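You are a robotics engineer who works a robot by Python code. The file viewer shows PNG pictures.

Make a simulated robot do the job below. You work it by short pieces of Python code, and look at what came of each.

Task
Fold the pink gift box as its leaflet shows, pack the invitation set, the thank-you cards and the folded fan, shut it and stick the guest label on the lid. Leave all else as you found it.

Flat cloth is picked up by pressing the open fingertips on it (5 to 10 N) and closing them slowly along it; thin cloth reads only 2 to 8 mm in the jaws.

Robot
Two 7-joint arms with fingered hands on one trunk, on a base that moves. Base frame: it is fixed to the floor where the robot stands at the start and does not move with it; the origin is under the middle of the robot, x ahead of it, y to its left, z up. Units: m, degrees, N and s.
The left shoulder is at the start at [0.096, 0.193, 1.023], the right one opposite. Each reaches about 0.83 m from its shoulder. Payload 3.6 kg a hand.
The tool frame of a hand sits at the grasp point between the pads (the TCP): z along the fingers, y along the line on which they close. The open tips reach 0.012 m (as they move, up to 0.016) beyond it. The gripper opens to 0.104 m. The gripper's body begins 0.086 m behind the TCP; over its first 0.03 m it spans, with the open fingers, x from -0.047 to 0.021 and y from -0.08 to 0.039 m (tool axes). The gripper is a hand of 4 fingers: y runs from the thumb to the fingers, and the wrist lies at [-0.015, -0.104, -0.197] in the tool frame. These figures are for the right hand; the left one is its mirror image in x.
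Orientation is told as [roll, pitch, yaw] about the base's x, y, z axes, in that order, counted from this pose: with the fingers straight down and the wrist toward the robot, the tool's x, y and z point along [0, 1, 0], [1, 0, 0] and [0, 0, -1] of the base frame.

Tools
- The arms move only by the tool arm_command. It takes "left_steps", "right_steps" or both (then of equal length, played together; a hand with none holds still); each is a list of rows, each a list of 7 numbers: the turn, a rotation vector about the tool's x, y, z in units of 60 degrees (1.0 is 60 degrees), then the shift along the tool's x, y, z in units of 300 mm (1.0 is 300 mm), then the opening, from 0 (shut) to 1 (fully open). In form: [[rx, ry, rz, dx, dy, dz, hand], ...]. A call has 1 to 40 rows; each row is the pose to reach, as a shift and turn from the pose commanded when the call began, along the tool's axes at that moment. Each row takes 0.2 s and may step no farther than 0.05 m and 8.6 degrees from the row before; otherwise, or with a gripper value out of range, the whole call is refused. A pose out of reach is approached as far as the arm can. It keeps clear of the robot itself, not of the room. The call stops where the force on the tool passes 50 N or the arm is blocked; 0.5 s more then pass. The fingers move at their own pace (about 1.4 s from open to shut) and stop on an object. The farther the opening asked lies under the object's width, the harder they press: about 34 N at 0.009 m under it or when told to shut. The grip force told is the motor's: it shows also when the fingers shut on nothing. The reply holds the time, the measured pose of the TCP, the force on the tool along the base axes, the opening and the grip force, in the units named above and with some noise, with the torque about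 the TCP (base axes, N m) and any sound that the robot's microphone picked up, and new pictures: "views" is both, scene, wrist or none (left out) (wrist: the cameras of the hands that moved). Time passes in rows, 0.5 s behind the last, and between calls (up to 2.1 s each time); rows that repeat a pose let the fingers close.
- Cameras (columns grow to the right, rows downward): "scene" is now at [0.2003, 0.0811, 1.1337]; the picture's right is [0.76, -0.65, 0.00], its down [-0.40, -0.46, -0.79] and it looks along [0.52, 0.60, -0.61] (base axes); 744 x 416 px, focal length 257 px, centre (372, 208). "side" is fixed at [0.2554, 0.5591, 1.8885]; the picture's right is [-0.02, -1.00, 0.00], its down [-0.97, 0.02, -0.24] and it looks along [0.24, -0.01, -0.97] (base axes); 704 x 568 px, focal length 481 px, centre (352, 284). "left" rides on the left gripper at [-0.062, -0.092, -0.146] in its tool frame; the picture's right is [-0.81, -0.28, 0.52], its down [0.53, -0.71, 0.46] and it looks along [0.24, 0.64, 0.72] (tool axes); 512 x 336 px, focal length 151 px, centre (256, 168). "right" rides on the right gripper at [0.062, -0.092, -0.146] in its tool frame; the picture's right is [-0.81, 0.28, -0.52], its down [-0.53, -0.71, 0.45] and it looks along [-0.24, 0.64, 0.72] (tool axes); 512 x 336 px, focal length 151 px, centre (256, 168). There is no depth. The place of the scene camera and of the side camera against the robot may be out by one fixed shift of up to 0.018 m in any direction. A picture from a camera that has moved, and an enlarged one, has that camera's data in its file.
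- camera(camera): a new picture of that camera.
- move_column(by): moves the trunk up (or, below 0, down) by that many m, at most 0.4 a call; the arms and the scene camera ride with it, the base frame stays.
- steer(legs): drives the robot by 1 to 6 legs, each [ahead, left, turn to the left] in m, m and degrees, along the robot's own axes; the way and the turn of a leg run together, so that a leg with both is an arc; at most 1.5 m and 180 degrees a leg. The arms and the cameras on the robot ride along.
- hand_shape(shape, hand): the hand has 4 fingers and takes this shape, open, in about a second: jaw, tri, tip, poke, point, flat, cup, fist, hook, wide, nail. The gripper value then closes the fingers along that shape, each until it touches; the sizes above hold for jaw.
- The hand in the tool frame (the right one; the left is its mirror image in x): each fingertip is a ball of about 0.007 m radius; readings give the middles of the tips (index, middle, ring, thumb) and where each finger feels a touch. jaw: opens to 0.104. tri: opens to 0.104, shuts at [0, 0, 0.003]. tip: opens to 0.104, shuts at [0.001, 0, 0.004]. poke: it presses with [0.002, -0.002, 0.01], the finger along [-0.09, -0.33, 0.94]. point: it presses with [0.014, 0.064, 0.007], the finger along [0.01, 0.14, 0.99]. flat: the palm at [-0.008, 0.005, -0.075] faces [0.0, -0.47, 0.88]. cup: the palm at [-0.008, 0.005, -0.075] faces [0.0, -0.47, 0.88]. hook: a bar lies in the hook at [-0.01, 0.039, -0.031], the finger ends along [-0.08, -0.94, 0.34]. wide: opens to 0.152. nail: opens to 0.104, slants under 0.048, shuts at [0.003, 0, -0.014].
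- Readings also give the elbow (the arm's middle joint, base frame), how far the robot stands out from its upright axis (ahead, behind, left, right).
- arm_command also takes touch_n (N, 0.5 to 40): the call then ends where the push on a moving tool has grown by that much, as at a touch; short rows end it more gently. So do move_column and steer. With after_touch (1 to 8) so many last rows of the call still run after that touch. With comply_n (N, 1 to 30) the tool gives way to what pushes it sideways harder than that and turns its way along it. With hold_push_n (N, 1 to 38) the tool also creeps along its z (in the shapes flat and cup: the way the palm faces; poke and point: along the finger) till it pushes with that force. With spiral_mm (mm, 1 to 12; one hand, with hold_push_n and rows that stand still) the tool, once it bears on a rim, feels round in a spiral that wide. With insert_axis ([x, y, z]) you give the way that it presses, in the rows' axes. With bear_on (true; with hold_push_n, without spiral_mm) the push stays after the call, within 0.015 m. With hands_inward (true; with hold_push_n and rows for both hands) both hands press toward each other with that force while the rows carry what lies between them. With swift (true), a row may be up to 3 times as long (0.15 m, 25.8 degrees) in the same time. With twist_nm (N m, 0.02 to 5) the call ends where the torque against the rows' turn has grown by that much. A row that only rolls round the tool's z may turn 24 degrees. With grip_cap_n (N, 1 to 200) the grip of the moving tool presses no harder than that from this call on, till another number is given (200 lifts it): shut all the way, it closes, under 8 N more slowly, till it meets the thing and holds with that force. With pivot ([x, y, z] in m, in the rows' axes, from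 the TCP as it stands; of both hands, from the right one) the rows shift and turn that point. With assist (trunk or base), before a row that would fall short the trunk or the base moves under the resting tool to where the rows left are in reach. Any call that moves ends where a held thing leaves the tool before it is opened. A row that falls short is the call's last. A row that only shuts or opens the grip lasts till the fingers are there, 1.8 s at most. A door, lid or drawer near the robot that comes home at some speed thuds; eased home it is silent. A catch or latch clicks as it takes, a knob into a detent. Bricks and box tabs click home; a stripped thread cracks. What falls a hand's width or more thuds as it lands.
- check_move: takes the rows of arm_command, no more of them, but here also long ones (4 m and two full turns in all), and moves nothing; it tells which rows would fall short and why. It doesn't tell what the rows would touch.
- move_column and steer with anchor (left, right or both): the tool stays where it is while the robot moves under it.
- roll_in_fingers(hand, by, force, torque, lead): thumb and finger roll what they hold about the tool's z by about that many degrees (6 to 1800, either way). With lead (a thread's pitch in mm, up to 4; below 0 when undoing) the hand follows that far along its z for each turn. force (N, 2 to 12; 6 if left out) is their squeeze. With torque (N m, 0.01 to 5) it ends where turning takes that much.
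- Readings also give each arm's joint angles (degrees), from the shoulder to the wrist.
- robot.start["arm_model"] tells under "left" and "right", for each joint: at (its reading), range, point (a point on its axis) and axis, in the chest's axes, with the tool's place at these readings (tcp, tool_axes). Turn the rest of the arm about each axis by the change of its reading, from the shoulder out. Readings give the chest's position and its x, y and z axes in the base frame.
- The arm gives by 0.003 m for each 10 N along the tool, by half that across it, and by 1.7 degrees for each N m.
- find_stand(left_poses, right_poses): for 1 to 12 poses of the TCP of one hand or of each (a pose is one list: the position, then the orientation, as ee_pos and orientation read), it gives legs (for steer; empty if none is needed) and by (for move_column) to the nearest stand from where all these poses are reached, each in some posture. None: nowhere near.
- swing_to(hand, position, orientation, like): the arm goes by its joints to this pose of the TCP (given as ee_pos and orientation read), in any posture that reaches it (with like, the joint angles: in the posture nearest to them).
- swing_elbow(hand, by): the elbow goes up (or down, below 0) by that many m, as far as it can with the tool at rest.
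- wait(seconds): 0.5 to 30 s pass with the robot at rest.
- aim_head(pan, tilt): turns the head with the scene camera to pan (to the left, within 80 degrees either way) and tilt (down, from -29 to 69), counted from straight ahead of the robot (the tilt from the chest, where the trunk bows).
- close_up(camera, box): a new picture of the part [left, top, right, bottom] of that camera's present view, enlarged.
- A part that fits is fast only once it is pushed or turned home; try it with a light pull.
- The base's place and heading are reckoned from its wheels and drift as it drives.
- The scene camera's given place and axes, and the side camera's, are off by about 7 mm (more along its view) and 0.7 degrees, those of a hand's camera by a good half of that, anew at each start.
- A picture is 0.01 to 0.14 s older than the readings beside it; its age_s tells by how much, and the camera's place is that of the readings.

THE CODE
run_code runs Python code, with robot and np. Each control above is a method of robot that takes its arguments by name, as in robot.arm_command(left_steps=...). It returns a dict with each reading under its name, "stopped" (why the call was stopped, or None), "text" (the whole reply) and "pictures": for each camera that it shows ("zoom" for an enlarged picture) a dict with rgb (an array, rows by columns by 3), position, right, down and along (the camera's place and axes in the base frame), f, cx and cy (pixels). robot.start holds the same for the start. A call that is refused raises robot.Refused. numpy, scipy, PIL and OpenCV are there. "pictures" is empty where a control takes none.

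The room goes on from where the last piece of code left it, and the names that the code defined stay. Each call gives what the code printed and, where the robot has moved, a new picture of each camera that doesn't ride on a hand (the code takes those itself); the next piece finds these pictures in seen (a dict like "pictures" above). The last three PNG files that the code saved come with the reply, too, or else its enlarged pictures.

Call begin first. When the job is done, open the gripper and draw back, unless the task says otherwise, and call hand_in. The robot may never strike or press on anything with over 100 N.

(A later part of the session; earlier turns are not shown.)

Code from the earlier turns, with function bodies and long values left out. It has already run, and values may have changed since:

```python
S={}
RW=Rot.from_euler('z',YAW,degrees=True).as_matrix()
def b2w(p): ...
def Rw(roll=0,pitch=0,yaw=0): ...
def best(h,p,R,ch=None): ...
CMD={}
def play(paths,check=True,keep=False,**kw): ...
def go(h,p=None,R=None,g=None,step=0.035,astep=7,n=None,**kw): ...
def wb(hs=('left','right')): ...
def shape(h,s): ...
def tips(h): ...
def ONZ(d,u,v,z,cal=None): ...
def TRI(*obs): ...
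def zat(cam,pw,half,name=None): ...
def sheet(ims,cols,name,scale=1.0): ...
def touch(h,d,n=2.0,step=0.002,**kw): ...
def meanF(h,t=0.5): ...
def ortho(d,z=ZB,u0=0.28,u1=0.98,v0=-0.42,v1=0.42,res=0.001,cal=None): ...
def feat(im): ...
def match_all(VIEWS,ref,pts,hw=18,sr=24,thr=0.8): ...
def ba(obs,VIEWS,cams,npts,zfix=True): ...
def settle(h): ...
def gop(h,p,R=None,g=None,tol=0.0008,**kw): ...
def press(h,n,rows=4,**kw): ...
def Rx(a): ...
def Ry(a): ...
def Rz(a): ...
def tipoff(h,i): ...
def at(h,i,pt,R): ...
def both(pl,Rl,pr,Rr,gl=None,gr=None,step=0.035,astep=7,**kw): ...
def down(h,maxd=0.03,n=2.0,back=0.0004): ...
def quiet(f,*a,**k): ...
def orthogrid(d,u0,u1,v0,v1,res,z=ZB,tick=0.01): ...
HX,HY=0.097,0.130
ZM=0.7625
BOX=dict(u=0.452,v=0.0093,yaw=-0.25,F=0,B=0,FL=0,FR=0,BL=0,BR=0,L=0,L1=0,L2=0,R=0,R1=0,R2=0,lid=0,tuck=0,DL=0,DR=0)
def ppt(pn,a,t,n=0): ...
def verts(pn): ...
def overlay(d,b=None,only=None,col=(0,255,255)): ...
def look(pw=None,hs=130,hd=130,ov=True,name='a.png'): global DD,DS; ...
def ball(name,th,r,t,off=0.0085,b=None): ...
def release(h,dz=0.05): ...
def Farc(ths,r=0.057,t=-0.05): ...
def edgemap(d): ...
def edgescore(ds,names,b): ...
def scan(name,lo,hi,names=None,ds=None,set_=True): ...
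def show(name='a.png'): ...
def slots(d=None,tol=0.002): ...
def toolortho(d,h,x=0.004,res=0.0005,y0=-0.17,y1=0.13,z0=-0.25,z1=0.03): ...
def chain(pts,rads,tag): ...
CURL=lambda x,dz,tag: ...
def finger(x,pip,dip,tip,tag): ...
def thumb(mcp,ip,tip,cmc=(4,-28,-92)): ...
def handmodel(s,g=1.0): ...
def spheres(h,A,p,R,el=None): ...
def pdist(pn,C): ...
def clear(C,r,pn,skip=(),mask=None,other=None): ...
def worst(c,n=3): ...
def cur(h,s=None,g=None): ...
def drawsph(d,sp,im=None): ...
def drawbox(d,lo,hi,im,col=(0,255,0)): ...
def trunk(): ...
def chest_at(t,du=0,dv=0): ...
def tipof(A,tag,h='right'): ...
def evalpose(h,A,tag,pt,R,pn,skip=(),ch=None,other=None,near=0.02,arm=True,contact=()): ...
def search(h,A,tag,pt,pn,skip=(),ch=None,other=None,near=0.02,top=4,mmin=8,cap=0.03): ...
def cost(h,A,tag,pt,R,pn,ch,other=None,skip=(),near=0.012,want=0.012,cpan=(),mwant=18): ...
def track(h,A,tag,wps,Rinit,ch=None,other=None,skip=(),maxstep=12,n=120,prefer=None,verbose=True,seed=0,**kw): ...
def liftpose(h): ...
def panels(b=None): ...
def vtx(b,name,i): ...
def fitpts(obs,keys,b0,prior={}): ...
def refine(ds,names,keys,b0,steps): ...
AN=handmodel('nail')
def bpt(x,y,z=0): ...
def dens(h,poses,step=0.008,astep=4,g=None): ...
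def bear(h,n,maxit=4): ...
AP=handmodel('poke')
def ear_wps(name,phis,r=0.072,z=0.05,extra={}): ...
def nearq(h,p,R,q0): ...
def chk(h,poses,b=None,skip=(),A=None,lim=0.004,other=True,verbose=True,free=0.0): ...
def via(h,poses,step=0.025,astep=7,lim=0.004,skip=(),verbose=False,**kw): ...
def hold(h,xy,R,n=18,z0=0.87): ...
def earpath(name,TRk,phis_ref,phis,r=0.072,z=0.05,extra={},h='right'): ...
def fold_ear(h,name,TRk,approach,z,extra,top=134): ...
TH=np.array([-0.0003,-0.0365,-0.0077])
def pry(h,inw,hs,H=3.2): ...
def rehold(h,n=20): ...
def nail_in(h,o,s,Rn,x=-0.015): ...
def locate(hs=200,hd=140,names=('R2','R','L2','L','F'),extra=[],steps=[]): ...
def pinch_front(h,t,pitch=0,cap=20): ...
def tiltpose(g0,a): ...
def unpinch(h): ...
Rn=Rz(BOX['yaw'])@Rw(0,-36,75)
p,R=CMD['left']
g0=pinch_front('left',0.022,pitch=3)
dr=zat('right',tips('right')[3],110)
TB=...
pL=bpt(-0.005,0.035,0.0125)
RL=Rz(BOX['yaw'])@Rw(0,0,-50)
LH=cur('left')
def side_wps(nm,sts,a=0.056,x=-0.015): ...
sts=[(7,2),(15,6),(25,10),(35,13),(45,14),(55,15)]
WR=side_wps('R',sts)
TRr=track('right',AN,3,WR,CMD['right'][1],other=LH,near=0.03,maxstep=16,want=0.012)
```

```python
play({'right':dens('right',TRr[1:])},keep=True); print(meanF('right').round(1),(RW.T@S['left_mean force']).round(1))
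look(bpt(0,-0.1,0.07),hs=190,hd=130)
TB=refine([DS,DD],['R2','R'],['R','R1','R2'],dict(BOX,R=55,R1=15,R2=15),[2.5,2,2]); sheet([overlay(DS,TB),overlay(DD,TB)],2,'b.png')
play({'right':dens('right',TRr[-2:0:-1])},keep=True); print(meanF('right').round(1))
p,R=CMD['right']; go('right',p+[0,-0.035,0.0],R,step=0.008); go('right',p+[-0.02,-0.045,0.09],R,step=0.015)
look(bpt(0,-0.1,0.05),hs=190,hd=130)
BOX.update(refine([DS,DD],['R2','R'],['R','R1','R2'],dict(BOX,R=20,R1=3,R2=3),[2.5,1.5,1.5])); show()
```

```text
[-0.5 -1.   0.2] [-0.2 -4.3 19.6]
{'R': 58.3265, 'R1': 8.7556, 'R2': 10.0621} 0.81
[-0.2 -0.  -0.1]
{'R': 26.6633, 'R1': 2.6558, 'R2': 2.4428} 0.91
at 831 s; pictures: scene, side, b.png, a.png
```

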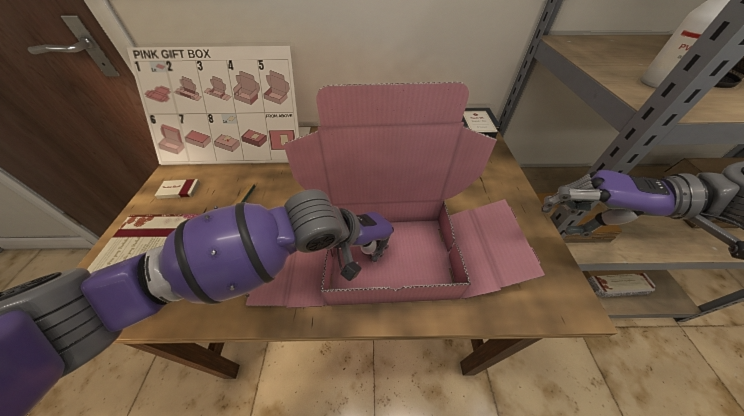

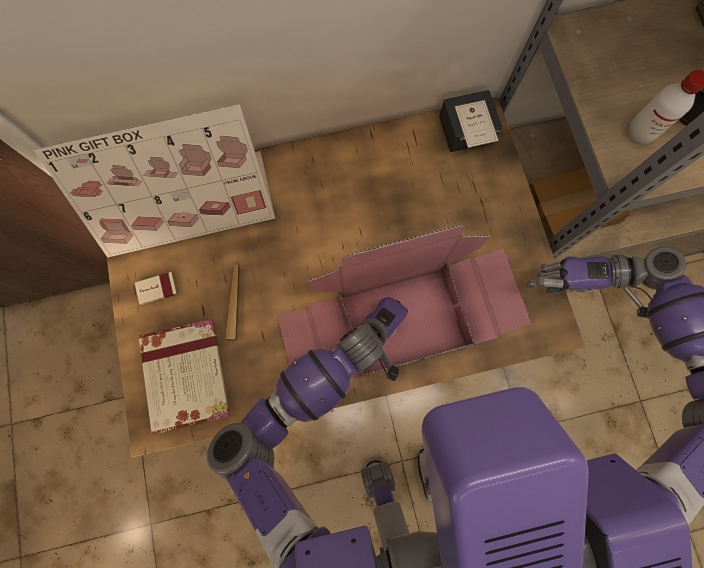

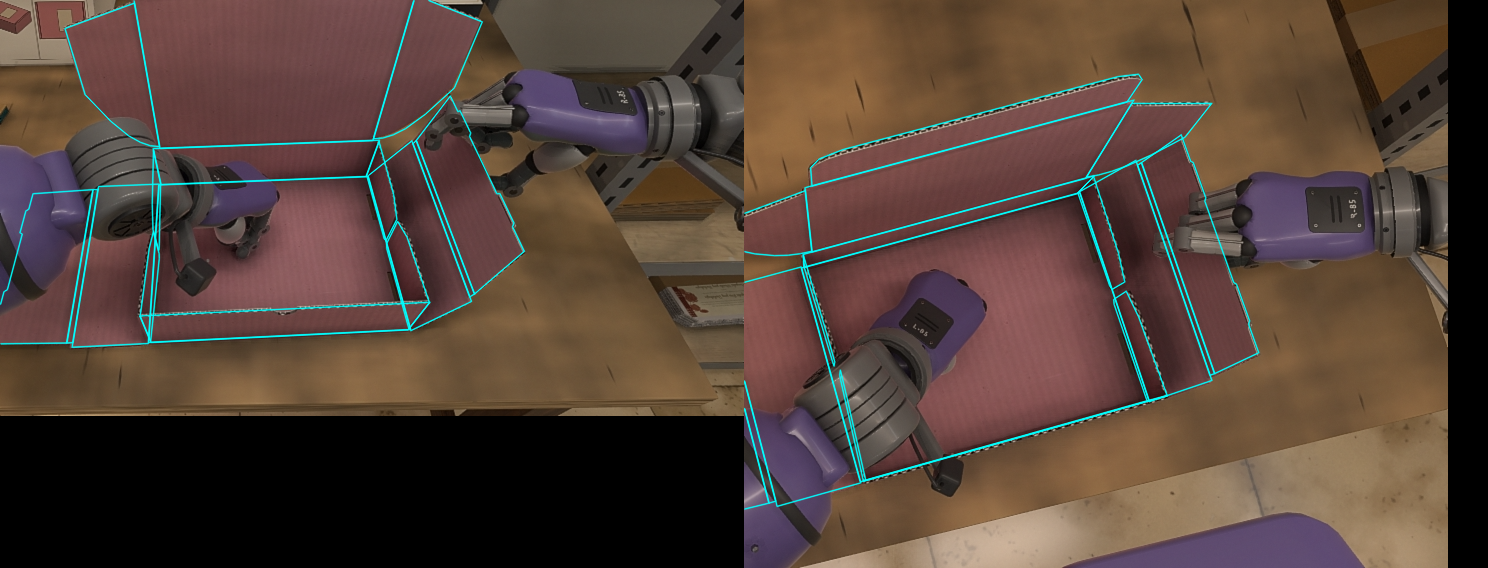

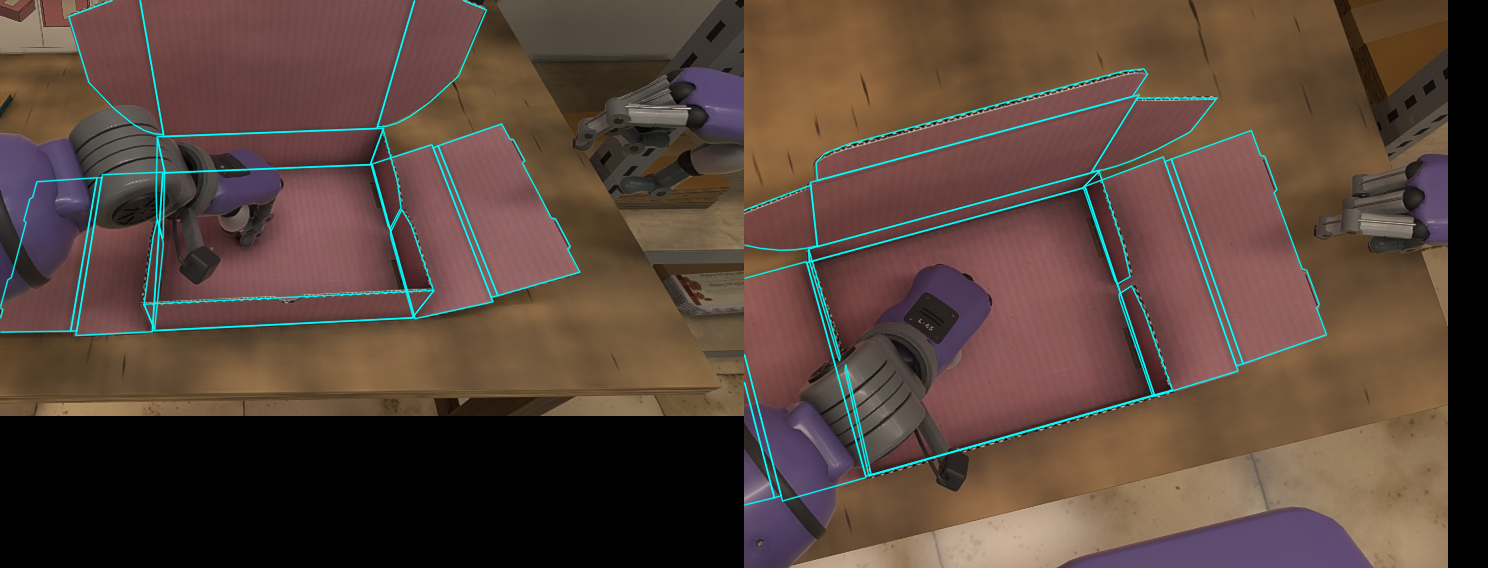

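```python
via('right',[(np.array([0.45,-0.27,0.97]),Rw(0,-35,30))]); shape('right','poke')
Rp=Rw(0,-50,10);TP=tipof(AP,0)
def lidpush(dB):
    b=dict(BOX,B=BOX['B']-dB,lid=BOX['lid']-0.65*dB,DR=BOX['DR']-0.35*dB);return (ppt(panels(b)['DR'],0.035,0.125,0.0085)-Rp@TP,Rp)
via('right',[lidpush(-5)],verbose=True)
play({'right':dens('right',[lidpush(d) for d in (0,8,16,24)],step=0.01)},keep=True); print(meanF('right').round(1))
look(bpt(0.08,0,0.13),hs=240,hd=170); TB=refine([DS,DD],['DR','DL','tuck','BR','BL'],['B','lid','DR'],dict(BOX,B=70,lid=-20,DR=0),[2,2,2]); sheet([overlay(DS,TB),overlay(DD,TB)],2,'b.png')
play({'right':dens('right',[lidpush(d) for d in (16,8,0,-5)],step=0.006)},keep=True)
look(bpt(0.05,0,0.1),hs=240,hd=170); BOX.update(refine([DS,DD],['DR','DL','tuck','BR','BL'],['B','lid','DR'],dict(BOX,B=90,lid=-6,DR=4),[1.5,1.5,1.5])); show()
```

```text
clear DR:25 lid:43 tuck:58
[-0.3 -0.1  0. ]
{'B': 65.0227, 'lid': -12.099, 'DR': -2.6762} 0.84
{'B': 95.0761, 'lid': -7.0766, 'DR': 0.7597} 0.39
at 847 s; pictures: scene, side, b.png, a.png
```

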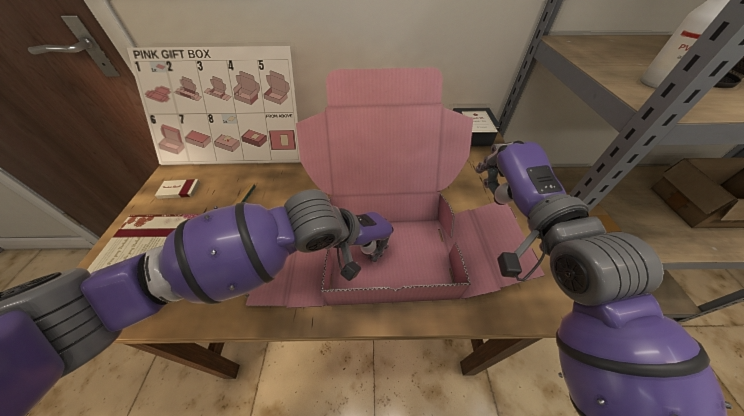

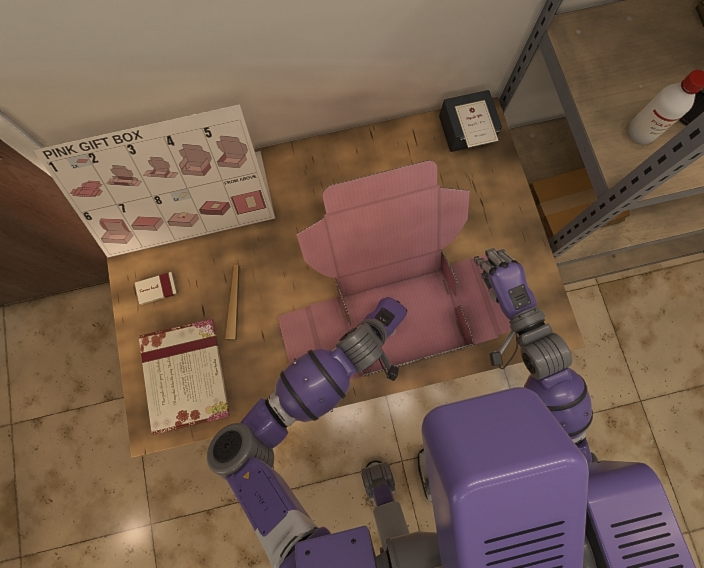

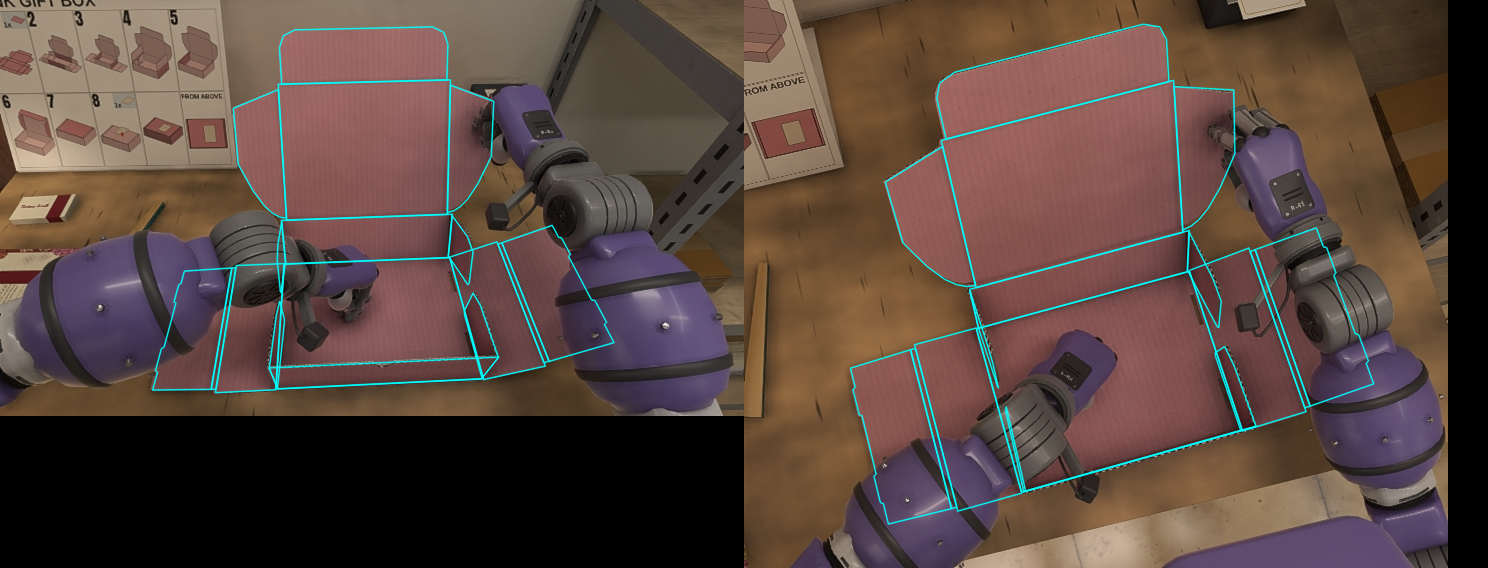

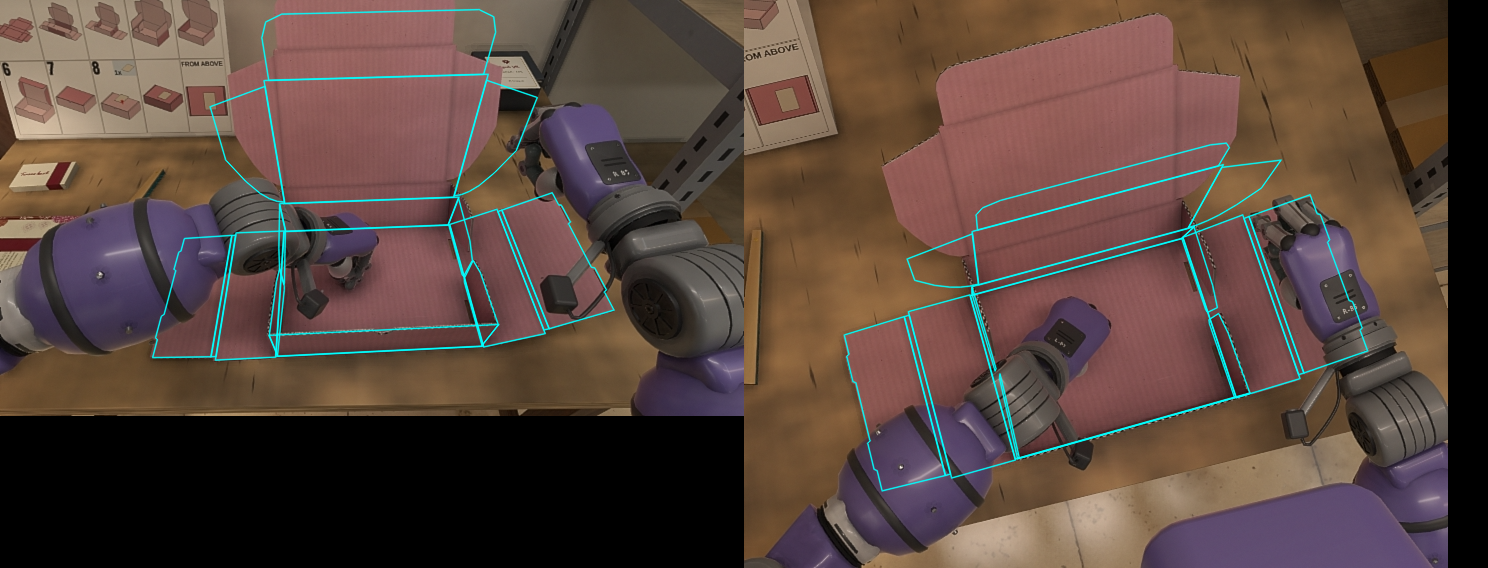

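```python
BOX.update(refine([DS,DD],['DR','DL','tuck','BR','BL'],['B','lid','DR','BR','BL'],dict(BOX,B=71,lid=-7,DR=2),[2,2,1.5,1.5,1.5])); show('b.png')
LH=cur('left');B0=dict(BOX)
def pullwps(Bs):
    W=[]
    for B in Bs:
        d=max(0,B-B0['B']);b=dict(B0,B=B,lid=B0['lid']+0.4*d,DR=B0['DR']+0.3*d);pn=panels(b);W.append((ppt(pn['DR'],0.04,0.085,-0.0085),pn))
    return W
WP=pullwps([B0['B']-5,B0['B'],80,88,94,97]); TPl=track('right',AP,0,WP,Rw(30,-30,55),other=LH,near=0.02,maxstep=25,n=200,want=0.008)
```

```text
{'B': 68.4461, 'lid': -6.9062, 'DR': 2.4515, 'BR': 87.667, 'BL': 93.173} 0.86
0 [ 0.662 -0.185  0.895] [ 42. -38.  27.] J 14.1 m 27 DR:-8 post:19 shelf:24 lid:45 [ 83.  30. -42.  29. -39.  68. 110.]
1 [ 0.65  -0.186  0.902] [ 66. -25.   7.] J 2.2 m 41 DR:-1 post:22 shelf:28 R2:47 [ 69.  24.  -6.  43. 112. -68. -38.]
2 [ 0.612 -0.188  0.917] [ 68. -26.   5.] J 0.0 m 49 DR:4 post:38 R2:45 shelf:45 [ 57.  28.  -4.  63. 114. -63. -30.]
3 [ 0.584 -0.189  0.92 ] [ 72. -28.   2.] J 0.1 m 53 DR:3 R2:50 lid:52 post:61 [ 65.  52. -53.  71.  -2.  44. 118.]
4 [ 0.563 -0.19   0.92 ] [ 76. -30.   0.] J 0.1 m 55 DR:3 R2:39 lid:53 B:72 [ 56.  51. -43.  74.  -3.  47. 116.]
5 [ 0.552 -0.19   0.918] [ 80. -32.  -1.] J 0.1 m 58 DR:3 R2:30 lid:53 B:71 [ 54.  51. -43.  74.   1.  50. 113.]
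at 847 s; pictures: b.png
```

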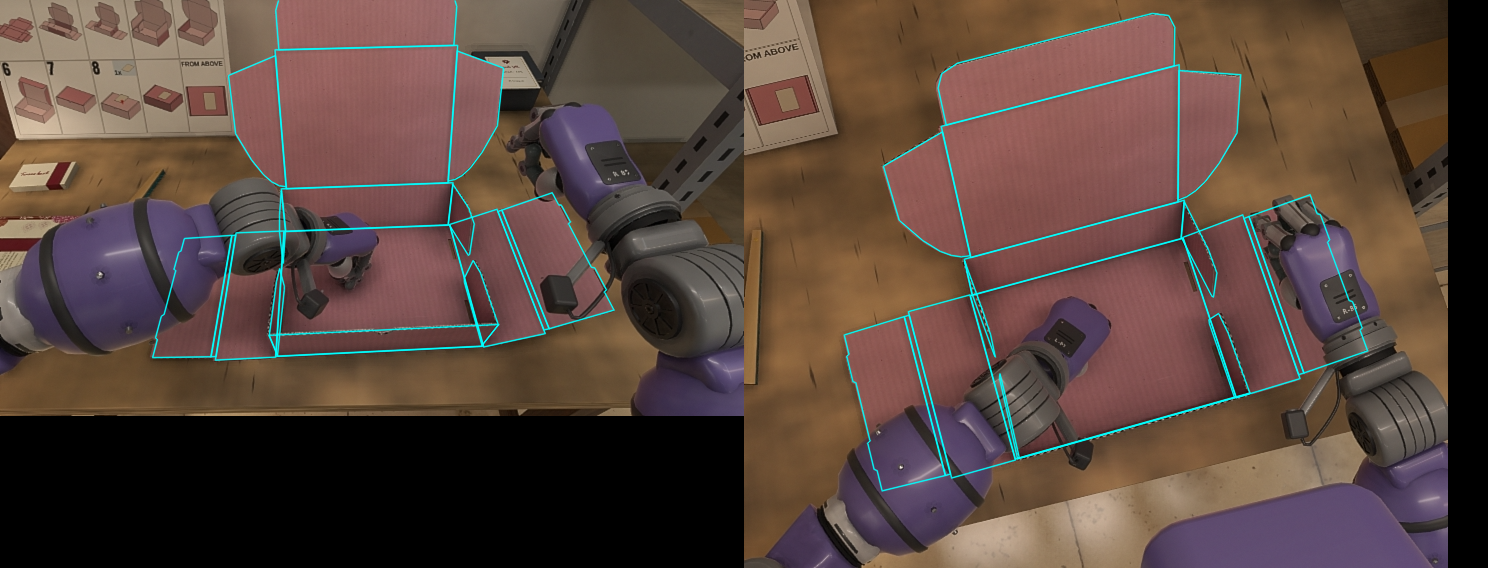

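```python
Rq=Rw(68,-26,3)
def pull(B,a=0.046):
    d=max(0,B-B0['B']);b=dict(B0,B=B,lid=B0['lid']+0.45*d,DR=B0['DR']+0.35*d);return (ppt(panels(b)['DR'],a,0.09,-0.0085)-Rq@TP,Rq)
s=pull(B0['B']-3); out=np.array([0,-0.033,0])
via('right',[(np.array([0.53,-0.25,0.95]),Rw(30,-40,5)),(np.array([0.56,-0.235,0.94]),Rq),(s[0]+out,Rq),s],step=0.015,lim=0.001,verbose=True)
rehold('left')
play({'right':dens('right',[pull(B) for B in (70,78,86,92)],step=0.006)},keep=True); print(meanF('right',1).round(1))
look(bpt(0.05,0,0.1),hs=240,hd=170); TB=refine([DS,DD],['DR','DL','tuck','BR','BL'],['B','lid','DR'],dict(BOX,B=92,lid=2,DR=10),[2,2,2]); sheet([overlay(DS,TB),overlay(DD,TB)],2,'b.png')
play({'right':dens('right',[pull(B) for B in (86,78,70,66)],step=0.004)},keep=True)
look(bpt(0.05,0,0.1),hs=240,hd=170); scan('B',60,96,names=['BR','BL','DL','DR']); BOX.update(refine([DS,DD],['DR','DL','tuck','BR','BL'],['B','lid','DR'],BOX,[2,2,1.5])); show()
```

```text
Traceback (most recent call last):
  File "code85", line 6, in <module>
    via('right',[(np.array([0.53,-0.25,0.95]),Rw(30,-40,5)),(np.array([0.56,-0.235,0.94]),Rq),(s[0]+out,Rq),s],step=0.015,lim=0.001,verbose=True)
    ~~~^^^^^^^^^^^^^^^^^^^^^^^^^^^^^^^^^^^^^^^^^^^^^^^^^^^^^^^^^^^^^^^^^^^^^^^^^^^^^^^^^^^^^^^^^^^^^^^^^^^^^^^^^^^^^^^^^^^^^^^^^^^^^^^^^^^^^^^^^^
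  File "code63", line 16, in via
    path=dens(h,poses,step,astep);chk(h,path,lim=lim,skip=skip,verbose=verbose);return play({h:path},**kw)
                                  ~~~^^^^^^^^^^^^^^^^^^^^^^^^^^^^^^^^^^^^^^^^^^
  File "code63", line 13, in chk
    if min(w.values())<lim: raise RuntimeError('too close: '+worst(w,4))
                            ^^^^^^^^^^^^^^^^^^^^^^^^^^^^^^^^^^^^^^^^^^^^
RuntimeError: too close: post:-10 shelf:-3 DR:3 R2:38
at 847 s; pictures: none, as the robot has not moved
```

```python
Rq=Rw(0,5,15)
def pull(B,t=0.15,a=0.042):
    d=max(0,B-B0['B']);b=dict(B0,B=B,lid=B0['lid']+0.65*d,DR=B0['DR']+0.25*d);pn=panels(b);return (ppt(pn['DR'],a,t,-0.0085)-Rq@TP,Rq),b
for B in (66,70,80,92):
    (p,R),b=pull(B);q,m,el=best('right',p,R);C,r,tg=spheres('right',AP,p,R,el);mk=np.linalg.norm(C-p,axis=1)>0.015;print(B,p.round(3),round(m),worst(clear(C,r,panels(b),mask=mk,other=LH),4))
s=pull(B0['B']-3)[0]
via('right',[(np.array([0.56,-0.21,1.03]),Rw(0,-15,15)),(s[0]+[0.005,0,0.05],Rq),(s[0]+[0.012,0,0.02],Rq),s],step=0.015,lim=0.001,verbose=True)
rehold('left')
play({'right':dens('right',[pull(B)[0] for B in (70,78,86,92)],step=0.006)},keep=True); print(meanF('right',1).round(1))
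look(bpt(0.05,0,0.1),hs=240,hd=170); TB=refine([DS,DD],['DR','DL','tuck','BR','BL'],['B','lid','DR'],dict(BOX,B=92,lid=6,DR=8),[2,2,2]); sheet([overlay(DS,TB),overlay(DD,TB)],2,'b.png')
play({'right':dens('right',[pull(B)[0] for B in (86,78,70,66)],step=0.004)},keep=True)
look(bpt(0.05,0,0.1),hs=240,hd=170); scan('B',60,96,names=['BR','BL','DL','DR']); BOX.update(refine([DS,DD],['DR','DL','tuck','BR','BL'],['B','lid','DR'],BOX,[2,2,1.5])); show()
```

```text
66 [ 0.689 -0.188  0.958] 43 DR:-1 lid:23 tuck:26 post:130
70 [ 0.673 -0.189  0.966] 43 DR:1 lid:23 tuck:24 post:127
80 [ 0.619 -0.191  0.985] 40 DR:6 tuck:27 lid:27 post:131
92 [ 0.55  -0.194  0.986] 36 DR:8 lid:28 tuck:33 B:156
Traceback (most recent call last):
  File "code86", line 8, in <module>
    via('right',[(np.array([0.56,-0.21,1.03]),Rw(0,-15,15)),(s[0]+[0.005,0,0.05],Rq),(s[0]+[0.012,0,0.02],Rq),s],step=0.015,lim=0.001,verbose=True)
    ~~~^^^^^^^^^^^^^^^^^^^^^^^^^^^^^^^^^^^^^^^^^^^^^^^^^^^^^^^^^^^^^^^^^^^^^^^^^^^^^^^^^^^^^^^^^^^^^^^^^^^^^^^^^^^^^^^^^^^^^^^^^^^^^^^^^^^^^^^^^^^^
  File "code63", line 16, in via
    path=dens(h,poses,step,astep);chk(h,path,lim=lim,skip=skip,verbose=verbose);return play({h:path},**kw)
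                                  ~~~^^^^^^^^^^^^^^^^^^^^^^^^^^^^^^^^^^^^^^^^^^
  File "code63", line 13, in chk
    if min(w.values())<lim: raise RuntimeError('too close: '+worst(w,4))
                            ^^^^^^^^^^^^^^^^^^^^^^^^^^^^^^^^^^^^^^^^^^^^
RuntimeError: too close: DR:1 tuck:24 lid:25 R2:97
at 847 s; pictures: none, as the robot has not moved
```

```python
s=pull(B0['B']-3)[0]; s=(s[0]+[0.008,0,0],s[1])
via('right',[(np.array([0.56,-0.21,1.03]),Rw(0,-15,15)),(s[0]+[0.005,0,0.055],Rq),(s[0]+[0.012,0,0.02],Rq),s],step=0.015,lim=0.001,verbose=True)
rehold('left')
play({'right':dens('right',[pull(B)[0] for B in (70,78,86,92)],step=0.006)},keep=True); print(meanF('right',1).round(1))
look(bpt(0.05,0,0.1),hs=240,hd=170); TB=refine([DS,DD],['DR','DL','tuck','BR','BL'],['B','lid','DR'],dict(BOX,B=92,lid=6,DR=8),[2,2,2]); sheet([overlay(DS,TB),overlay(DD,TB)],2,'b.png')
play({'right':dens('right',[pull(B)[0] for B in (86,78,70)]+[s],step=0.004)},keep=True)
look(bpt(0.05,0,0.1),hs=240,hd=170); scan('B',60,96,names=['BR','BL','DL','DR']); BOX.update(refine([DS,DD],['DR','DL','tuck','BR','BL'],['B','lid','DR'],BOX,[2,2,1.5])); show()
```

```text
Traceback (most recent call last):
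  File "code87", line 3, in <module>
    via('right',[(np.array([0.56,-0.21,1.03]),Rw(0,-15,15)),(s[0]+[0.005,0,0.055],Rq),(s[0]+[0.012,0,0.02],Rq),s],step=0.015,lim=0.001,verbose=True)
    ~~~^^^^^^^^^^^^^^^^^^^^^^^^^^^^^^^^^^^^^^^^^^^^^^^^^^^^^^^^^^^^^^^^^^^^^^^^^^^^^^^^^^^^^^^^^^^^^^^^^^^^^^^^^^^^^^^^^^^^^^^^^^^^^^^^^^^^^^^^^^^^^
  File "code63", line 16, in via
    path=dens(h,poses,step,astep);chk(h,path,lim=lim,skip=skip,verbose=verbose);return play({h:path},**kw)
                                  ~~~^^^^^^^^^^^^^^^^^^^^^^^^^^^^^^^^^^^^^^^^^^
  File "code63", line 13, in chk
    if min(w.values())<lim: raise RuntimeError('too close: '+worst(w,4))
                            ^^^^^^^^^^^^^^^^^^^^^^^^^^^^^^^^^^^^^^^^^^^^
RuntimeError: too close: DR:-3 tuck:25 lid:27 R2:97
at 847 s; pictures: none, as the robot has not moved
```

```python
Rq=Rw(0,18,10)
def pull(B,t=0.155,a=0.036):
    d=max(0,B-B0['B']);b=dict(B0,B=B,lid=B0['lid']+0.65*d,DR=B0['DR']+0.22*d);pn=panels(b);return (ppt(pn['DR'],a,t,-0.0085)-Rq@TP,Rq),b
for B in (66,70,80,92):
    (p,R),b=pull(B);q,m,el=best('right',p,R);C,r,tg=spheres('right',AP,p,R,el);mk=np.linalg.norm(C-p,axis=1)>0.015;print(B,p.round(3),round(m),worst(clear(C,r,panels(b),mask=mk,other=LH),4))
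s=pull(B0['B']-1.5)[0]
via('right',[(np.array([0.56,-0.21,1.03]),Rw(0,-5,10)),(s[0]+[0.01,0,0.05],Rq),(s[0]+[0.012,0,0.018],Rq),s],step=0.015,lim=0.0005,verbose=True)
rehold('left')
play({'right':dens('right',[pull(B)[0] for B in (70,78,86,92)],step=0.006)},keep=True); print(meanF('right',1).round(1))
look(bpt(0.05,0,0.1),hs=240,hd=170); TB=refine([DS,DD],['DR','DL','tuck','BR','BL'],['B','lid','DR'],dict(BOX,B=92,lid=6,DR=8),[2,2,2]); sheet([overlay(DS,TB),overlay(DD,TB)],2,'b.png')
play({'right':dens('right',[pull(B)[0] for B in (86,78,70)]+[s],step=0.004)},keep=True)
look(bpt(0.05,0,0.1),hs=240,hd=170); scan('B',60,96,names=['BR','BL','DL','DR']); BOX.update(refine([DS,DD],['DR','DL','tuck','BR','BL'],['B','lid','DR'],BOX,[2,2,1.5])); show()
```

```text
66 [ 0.692 -0.182  0.962] 33 DR:4 tuck:20 lid:20 BR:163
70 [ 0.676 -0.183  0.971] 34 DR:5 lid:20 tuck:21 post:152
80 [ 0.62  -0.185  0.99 ] 33 DR:9 lid:20 tuck:25 post:137
92 [ 0.55  -0.188  0.992] 30 DR:10 lid:22 tuck:26 post:146
clear DR:5 lid:20 tuck:21
hold ok [ 0.3 -3.  19.2]
[ 0.9 -0.1 -0.2]
{'B': 94.8239, 'lid': 3.2308, 'DR': 7.684} 0.99
B [(88.0, 0.87), (72.0, 0.43)]
{'B': 86.4207, 'lid': -5.1728, 'DR': 5.0648} 0.87
at 867 s; pictures: scene, side, b.png, a.png
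```

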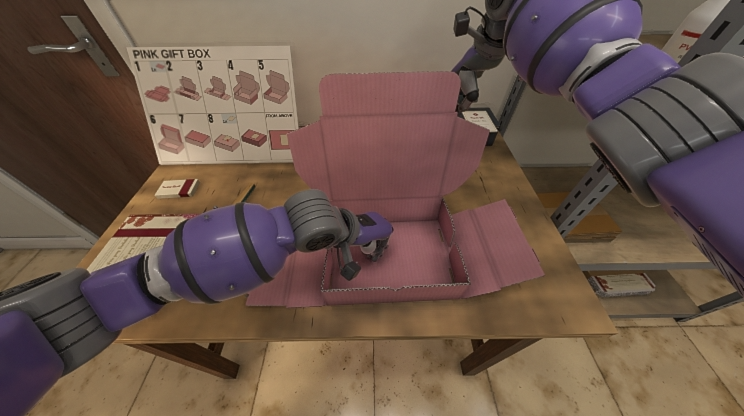

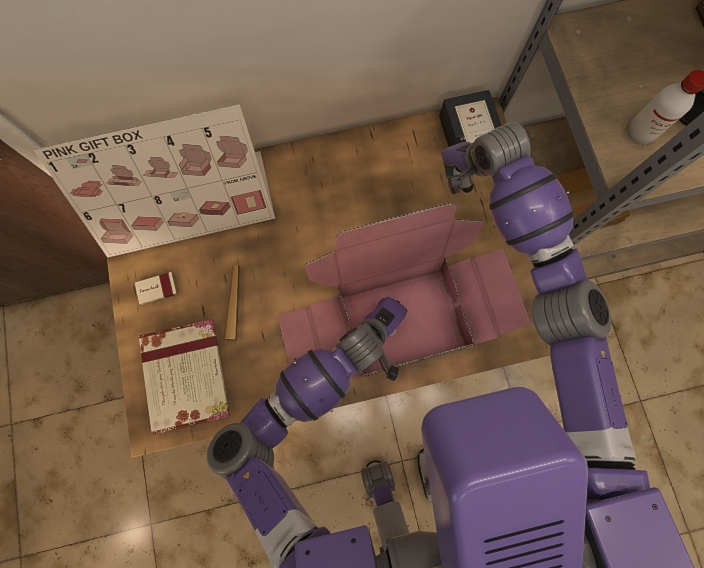

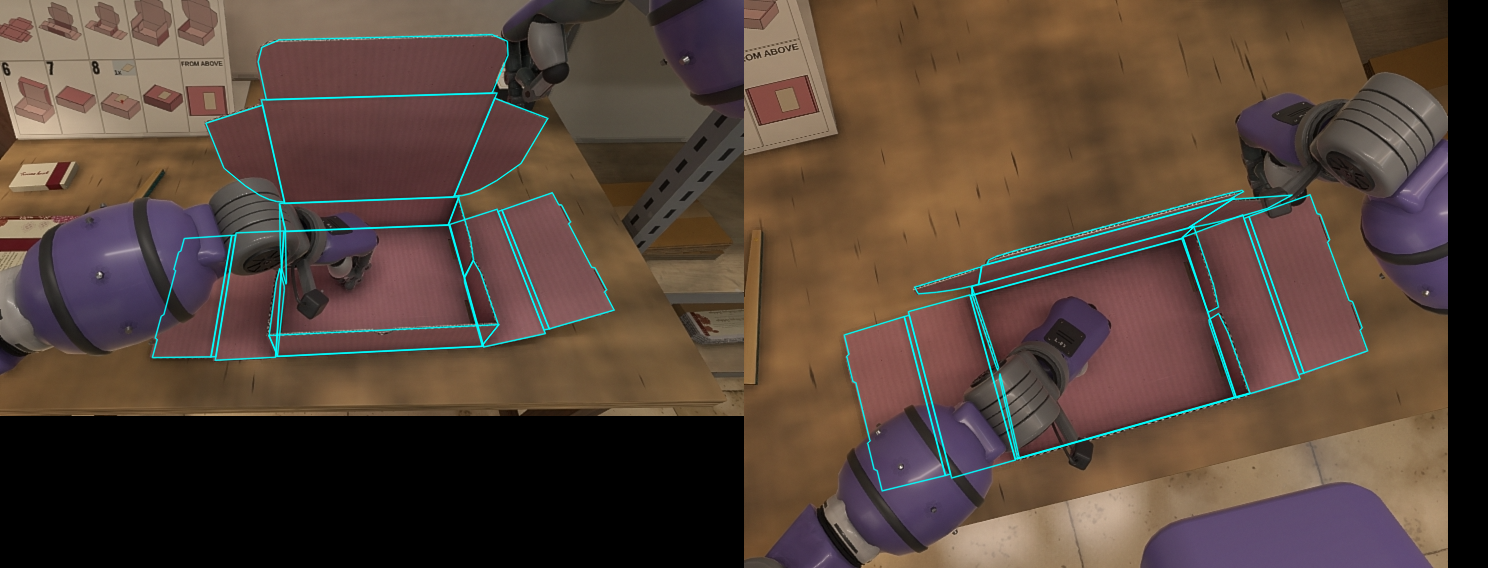

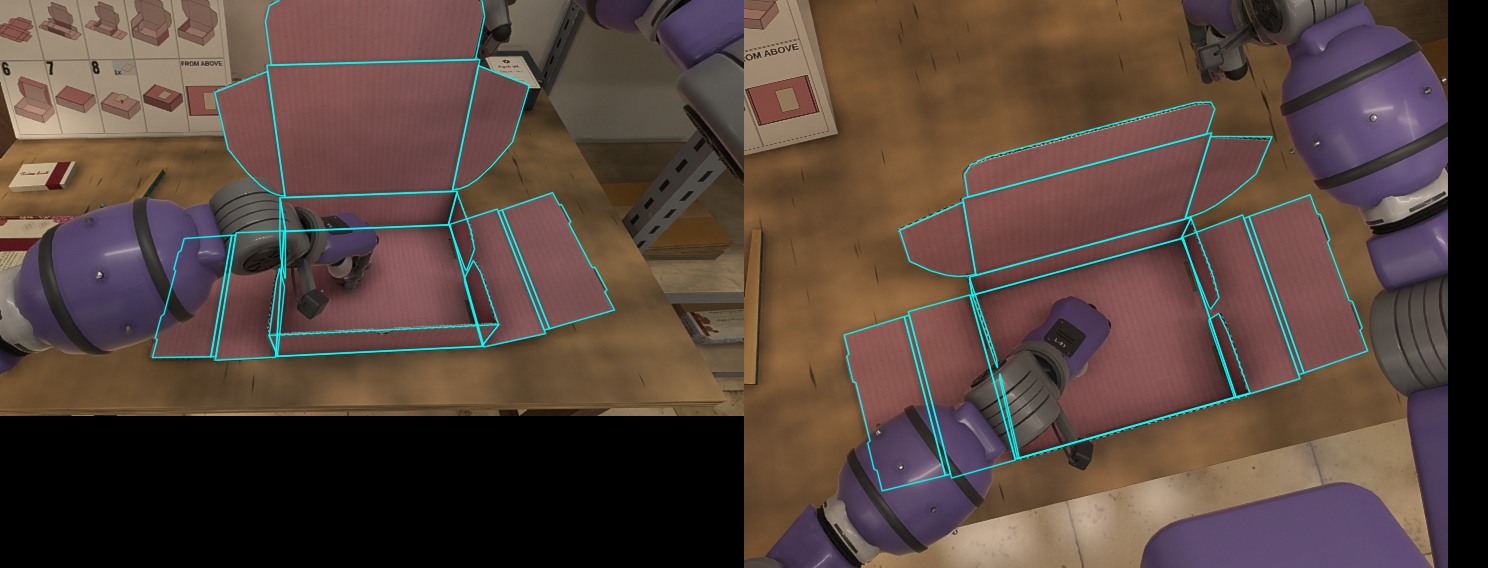

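```python
p,R=CMD['right']; via('right',[(p+[0,0,0.085],R),(np.array([0.52,-0.25,1.06]),Rw(0,0,15)),(np.array([0.45,-0.31,0.95]),Rw(0,-30,60))],verbose=True)
shape('right','nail'); go('right',g=0.55,n=6); LH=cur('left')
sts=[(22,2),(30,3),(45,8),(60,10),(75,10),(88,11),(90,20),(90,30),(90,40)]
WR=side_wps('R',sts); TRr=track('right',AN,3,WR,Rz(BOX['yaw'])@Rw(0,-36,75),other=LH,near=0.02,maxstep=16,want=0.01)
for pt,pn in WR: print(round(1000*pdist(pn['DR'],np.vstack([ppt(pn['R2'],a,0.092) for a in np.linspace(0,0.072,10)])).min(),1),end=' ')
```

```text
clear tuck:46 DR:48 lid:48
0 [ 0.469 -0.291  0.809] [  0. -36.  77.] J 0.0 m 43 R2:3 table:43 R1:50 R:52 [ 55.  57. -38.  71. -39.  72.  79.]
1 [ 0.469 -0.282  0.828] [  0. -36.  77.] J 0.0 m 44 R2:5 R1:59 R:62 table:62 [ 54.  58. -35.  76. -40.  70.  83.]
2 [ 0.468 -0.254  0.864] [  0. -36.  77.] J 0.0 m 51 R2:14 R1:66 R:72 post:77 [ 55.  62. -36.  86. -40.  64.  90.]
3 [ 0.466 -0.22   0.886] [  0. -36.  77.] J 0.0 m 50 R2:17 R1:61 R:67 DR:86 [ 54.  60. -32.  93. -45.  60.  98.]
4 [ 0.465 -0.186  0.897] [  0. -36.  77.] J 0.0 m 45 R2:18 R1:56 R:62 FR:75 [ 57.  60. -38.  98. -46.  54. 102.]
5 [ 0.464 -0.154  0.898] [  0. -36.  77.] J 0.0 m 42 R2:21 R1:51 R:57 FR:63 [ 57.  57. -37. 102. -53.  51. 108.]
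6 [ 0.463 -0.132  0.891] [  0. -36.  77.] J 0.0 m 40 R2:18 R1:43 R:49 FR:54 [ 57.  54. -38. 103. -57.  49. 110.]
7 [ 0.462 -0.116  0.877] [  0. -36.  77.] J 0.0 m 41 R2:13 R1:36 R:41 FR:44 [ 56.  52. -39. 103. -60.  48. 111.]
8 [ 0.462 -0.105  0.86 ] [  0. -36.  77.] J 0.0 m 42 R2:6 R1:29 R:34 other:34 [ 55.  49. -40. 102. -61.  47. 110.]
84.0 73.5 48.7 14.4 8.6 8.0 8.2 8.3 8.2
at 874 s; pictures: scene, side
```

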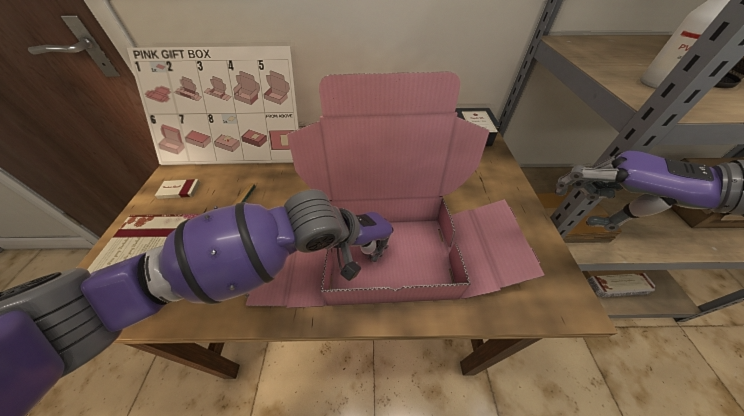

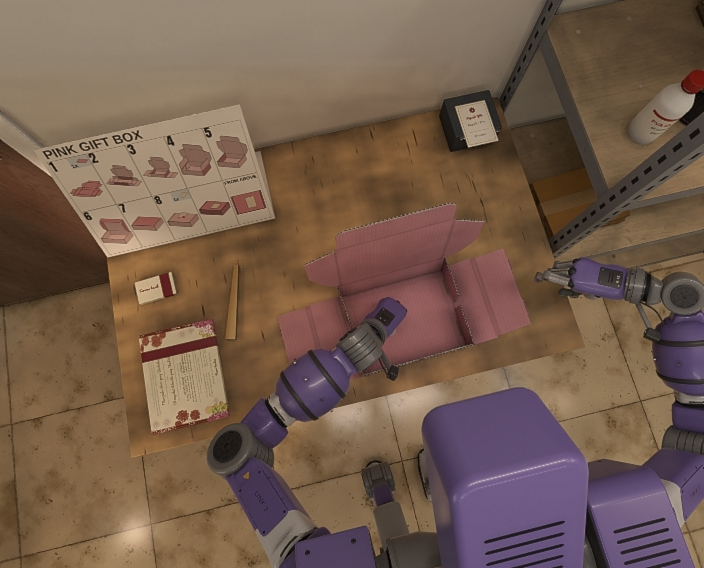

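```python
s=(TRr[1][0]+[0,0,-0.013],TRr[1][1])
via('right',[(s[0]+[-0.01,-0.035,0.05],s[1]),(s[0]+[0,-0.035,0],s[1]),s],step=0.012,lim=0.0005,verbose=True); gop('right',*s)
rehold('left')
play({'right':dens('right',TRr[1:5])},keep=True); print(meanF('right').round(1))
play({'right':dens('right',TRr[5:7],step=0.005)},keep=True); print(meanF('right').round(1),(RW.T@S['left_mean force']).round(1))
look(bpt(0,-0.1,0.07),hs=190,hd=120)
TB=refine([DS,DD],['R2','R'],['R','R1','R2'],dict(BOX,R=89,R1=19,R2=19),[1.5,2,2]); sheet([overlay(DS,TB),overlay(DD,TB)],2,'a.png')
dr=zat('right',bpt(-0.05,-0.13,0.06),130,'b.png')
```

```text
clear R2:1 R1:44 table:47
hold ok [ 0.2 -2.6 19.5]
[-0.4 -0.9 -0.4]
[-0.4 -2.   1.2] [ 0.6 -2.6 19.1]
{'R': 89.9614, 'R1': 22.2146, 'R2': 18.8325} 1.03
at 888 s; pictures: scene, side, a.png, b.png
```

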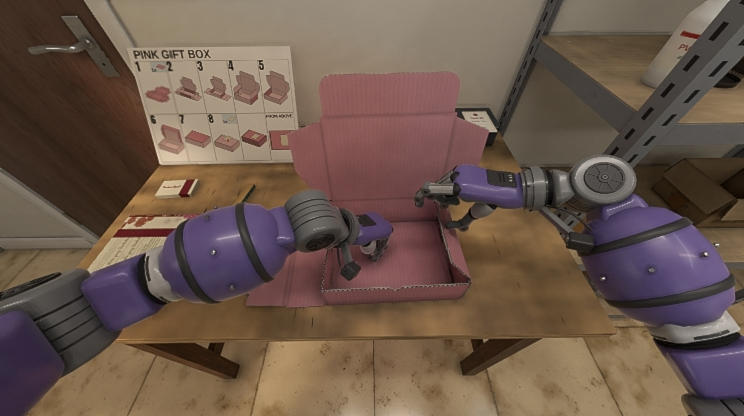

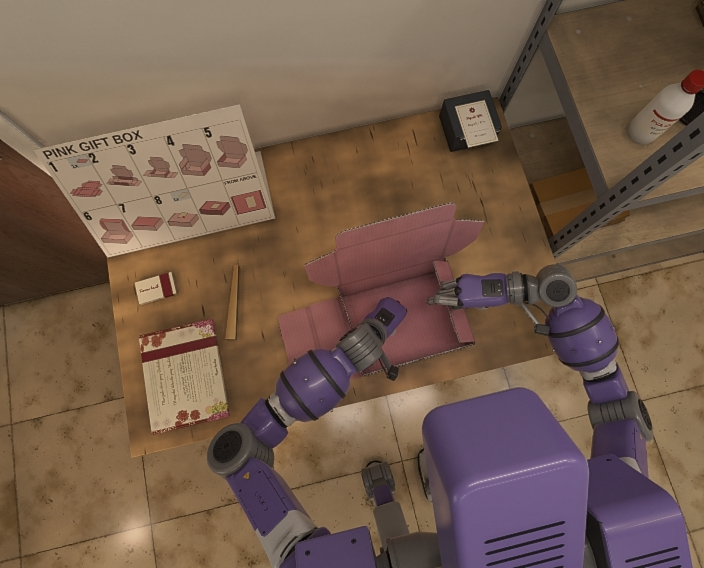

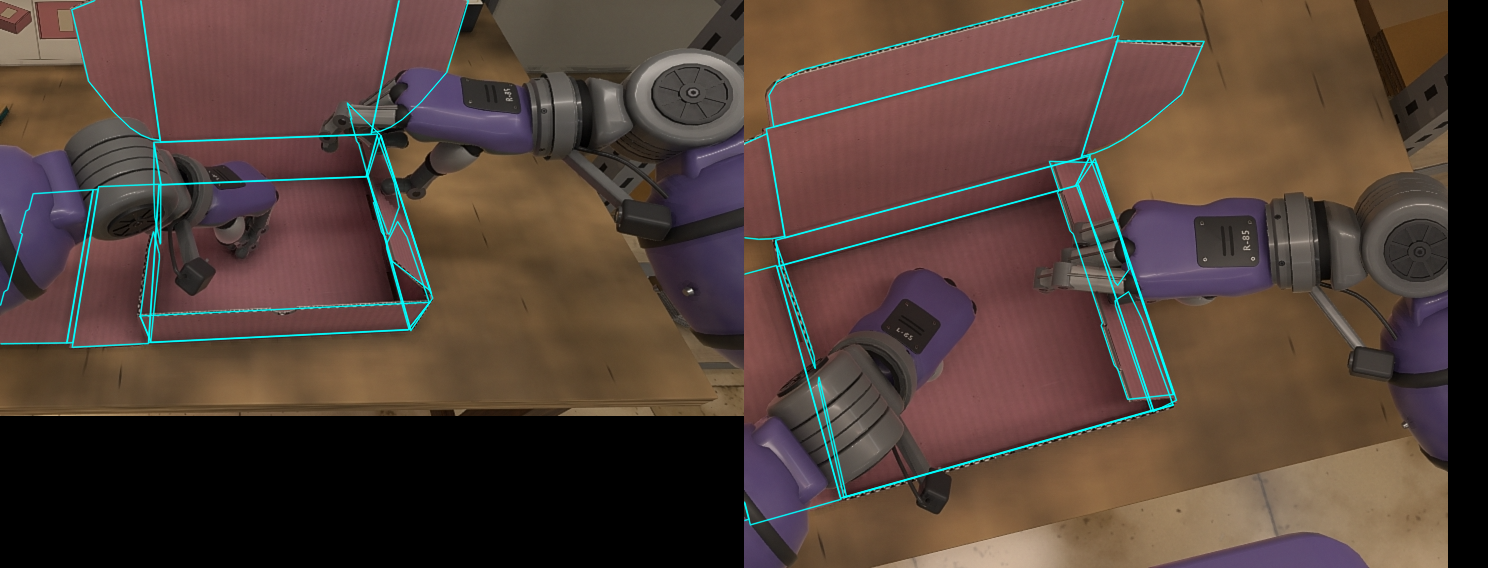

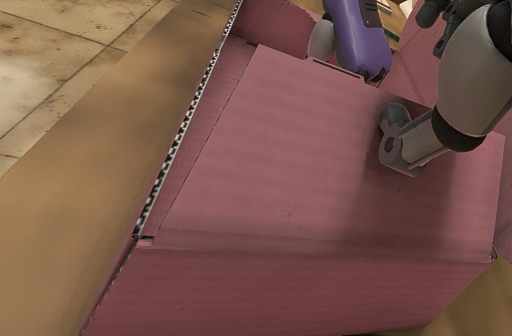

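```python
play({'right':dens('right',TRr[7:],step=0.005)},keep=True); print(meanF('right').round(1))
look(bpt(0,-0.1,0.07),hs=190,hd=120)
TB=refine([DS,DD],['R2','R'],['R','R1','R2'],dict(BOX,R=90,R1=40,R2=40),[1,2.5,2.5])
play({'right':dens('right',TRr[-2:2:-1],step=0.008)},keep=True); print(meanF('right').round(1))
p,R=CMD['right']; go('right',p+[0,-0.03,-0.005],R,step=0.008); go('right',p+[-0.01,-0.07,0.04],R,step=0.015)
look(bpt(0,-0.1,0.07),hs=190,hd=120)
BOX.update(R=60,R1=10,R2=10); scan('R',45,90); scan('R2',-10,60); BOX.update(refine([DS,DD],['R2','R'],['R','R1','R2'],BOX,[1,2,2])); show()
```

```text
[ 0.1 -0.9  1.8]
{'R': 89.9627, 'R1': 37.9728, 'R2': 41.1849} 0.88
[ 0.1 -0.1 -0.4]
R [(62.0, 0.92), (66.0, 0.78), (77.0, 0.43)]
R2 [(37.0, 1.13), (49.5, 0.52), (25.5, 0.21)]
{'R': 62.2517, 'R1': 16.297, 'R2': 30.038} 1.03
at 898 s; pictures: scene, side, a.png
```

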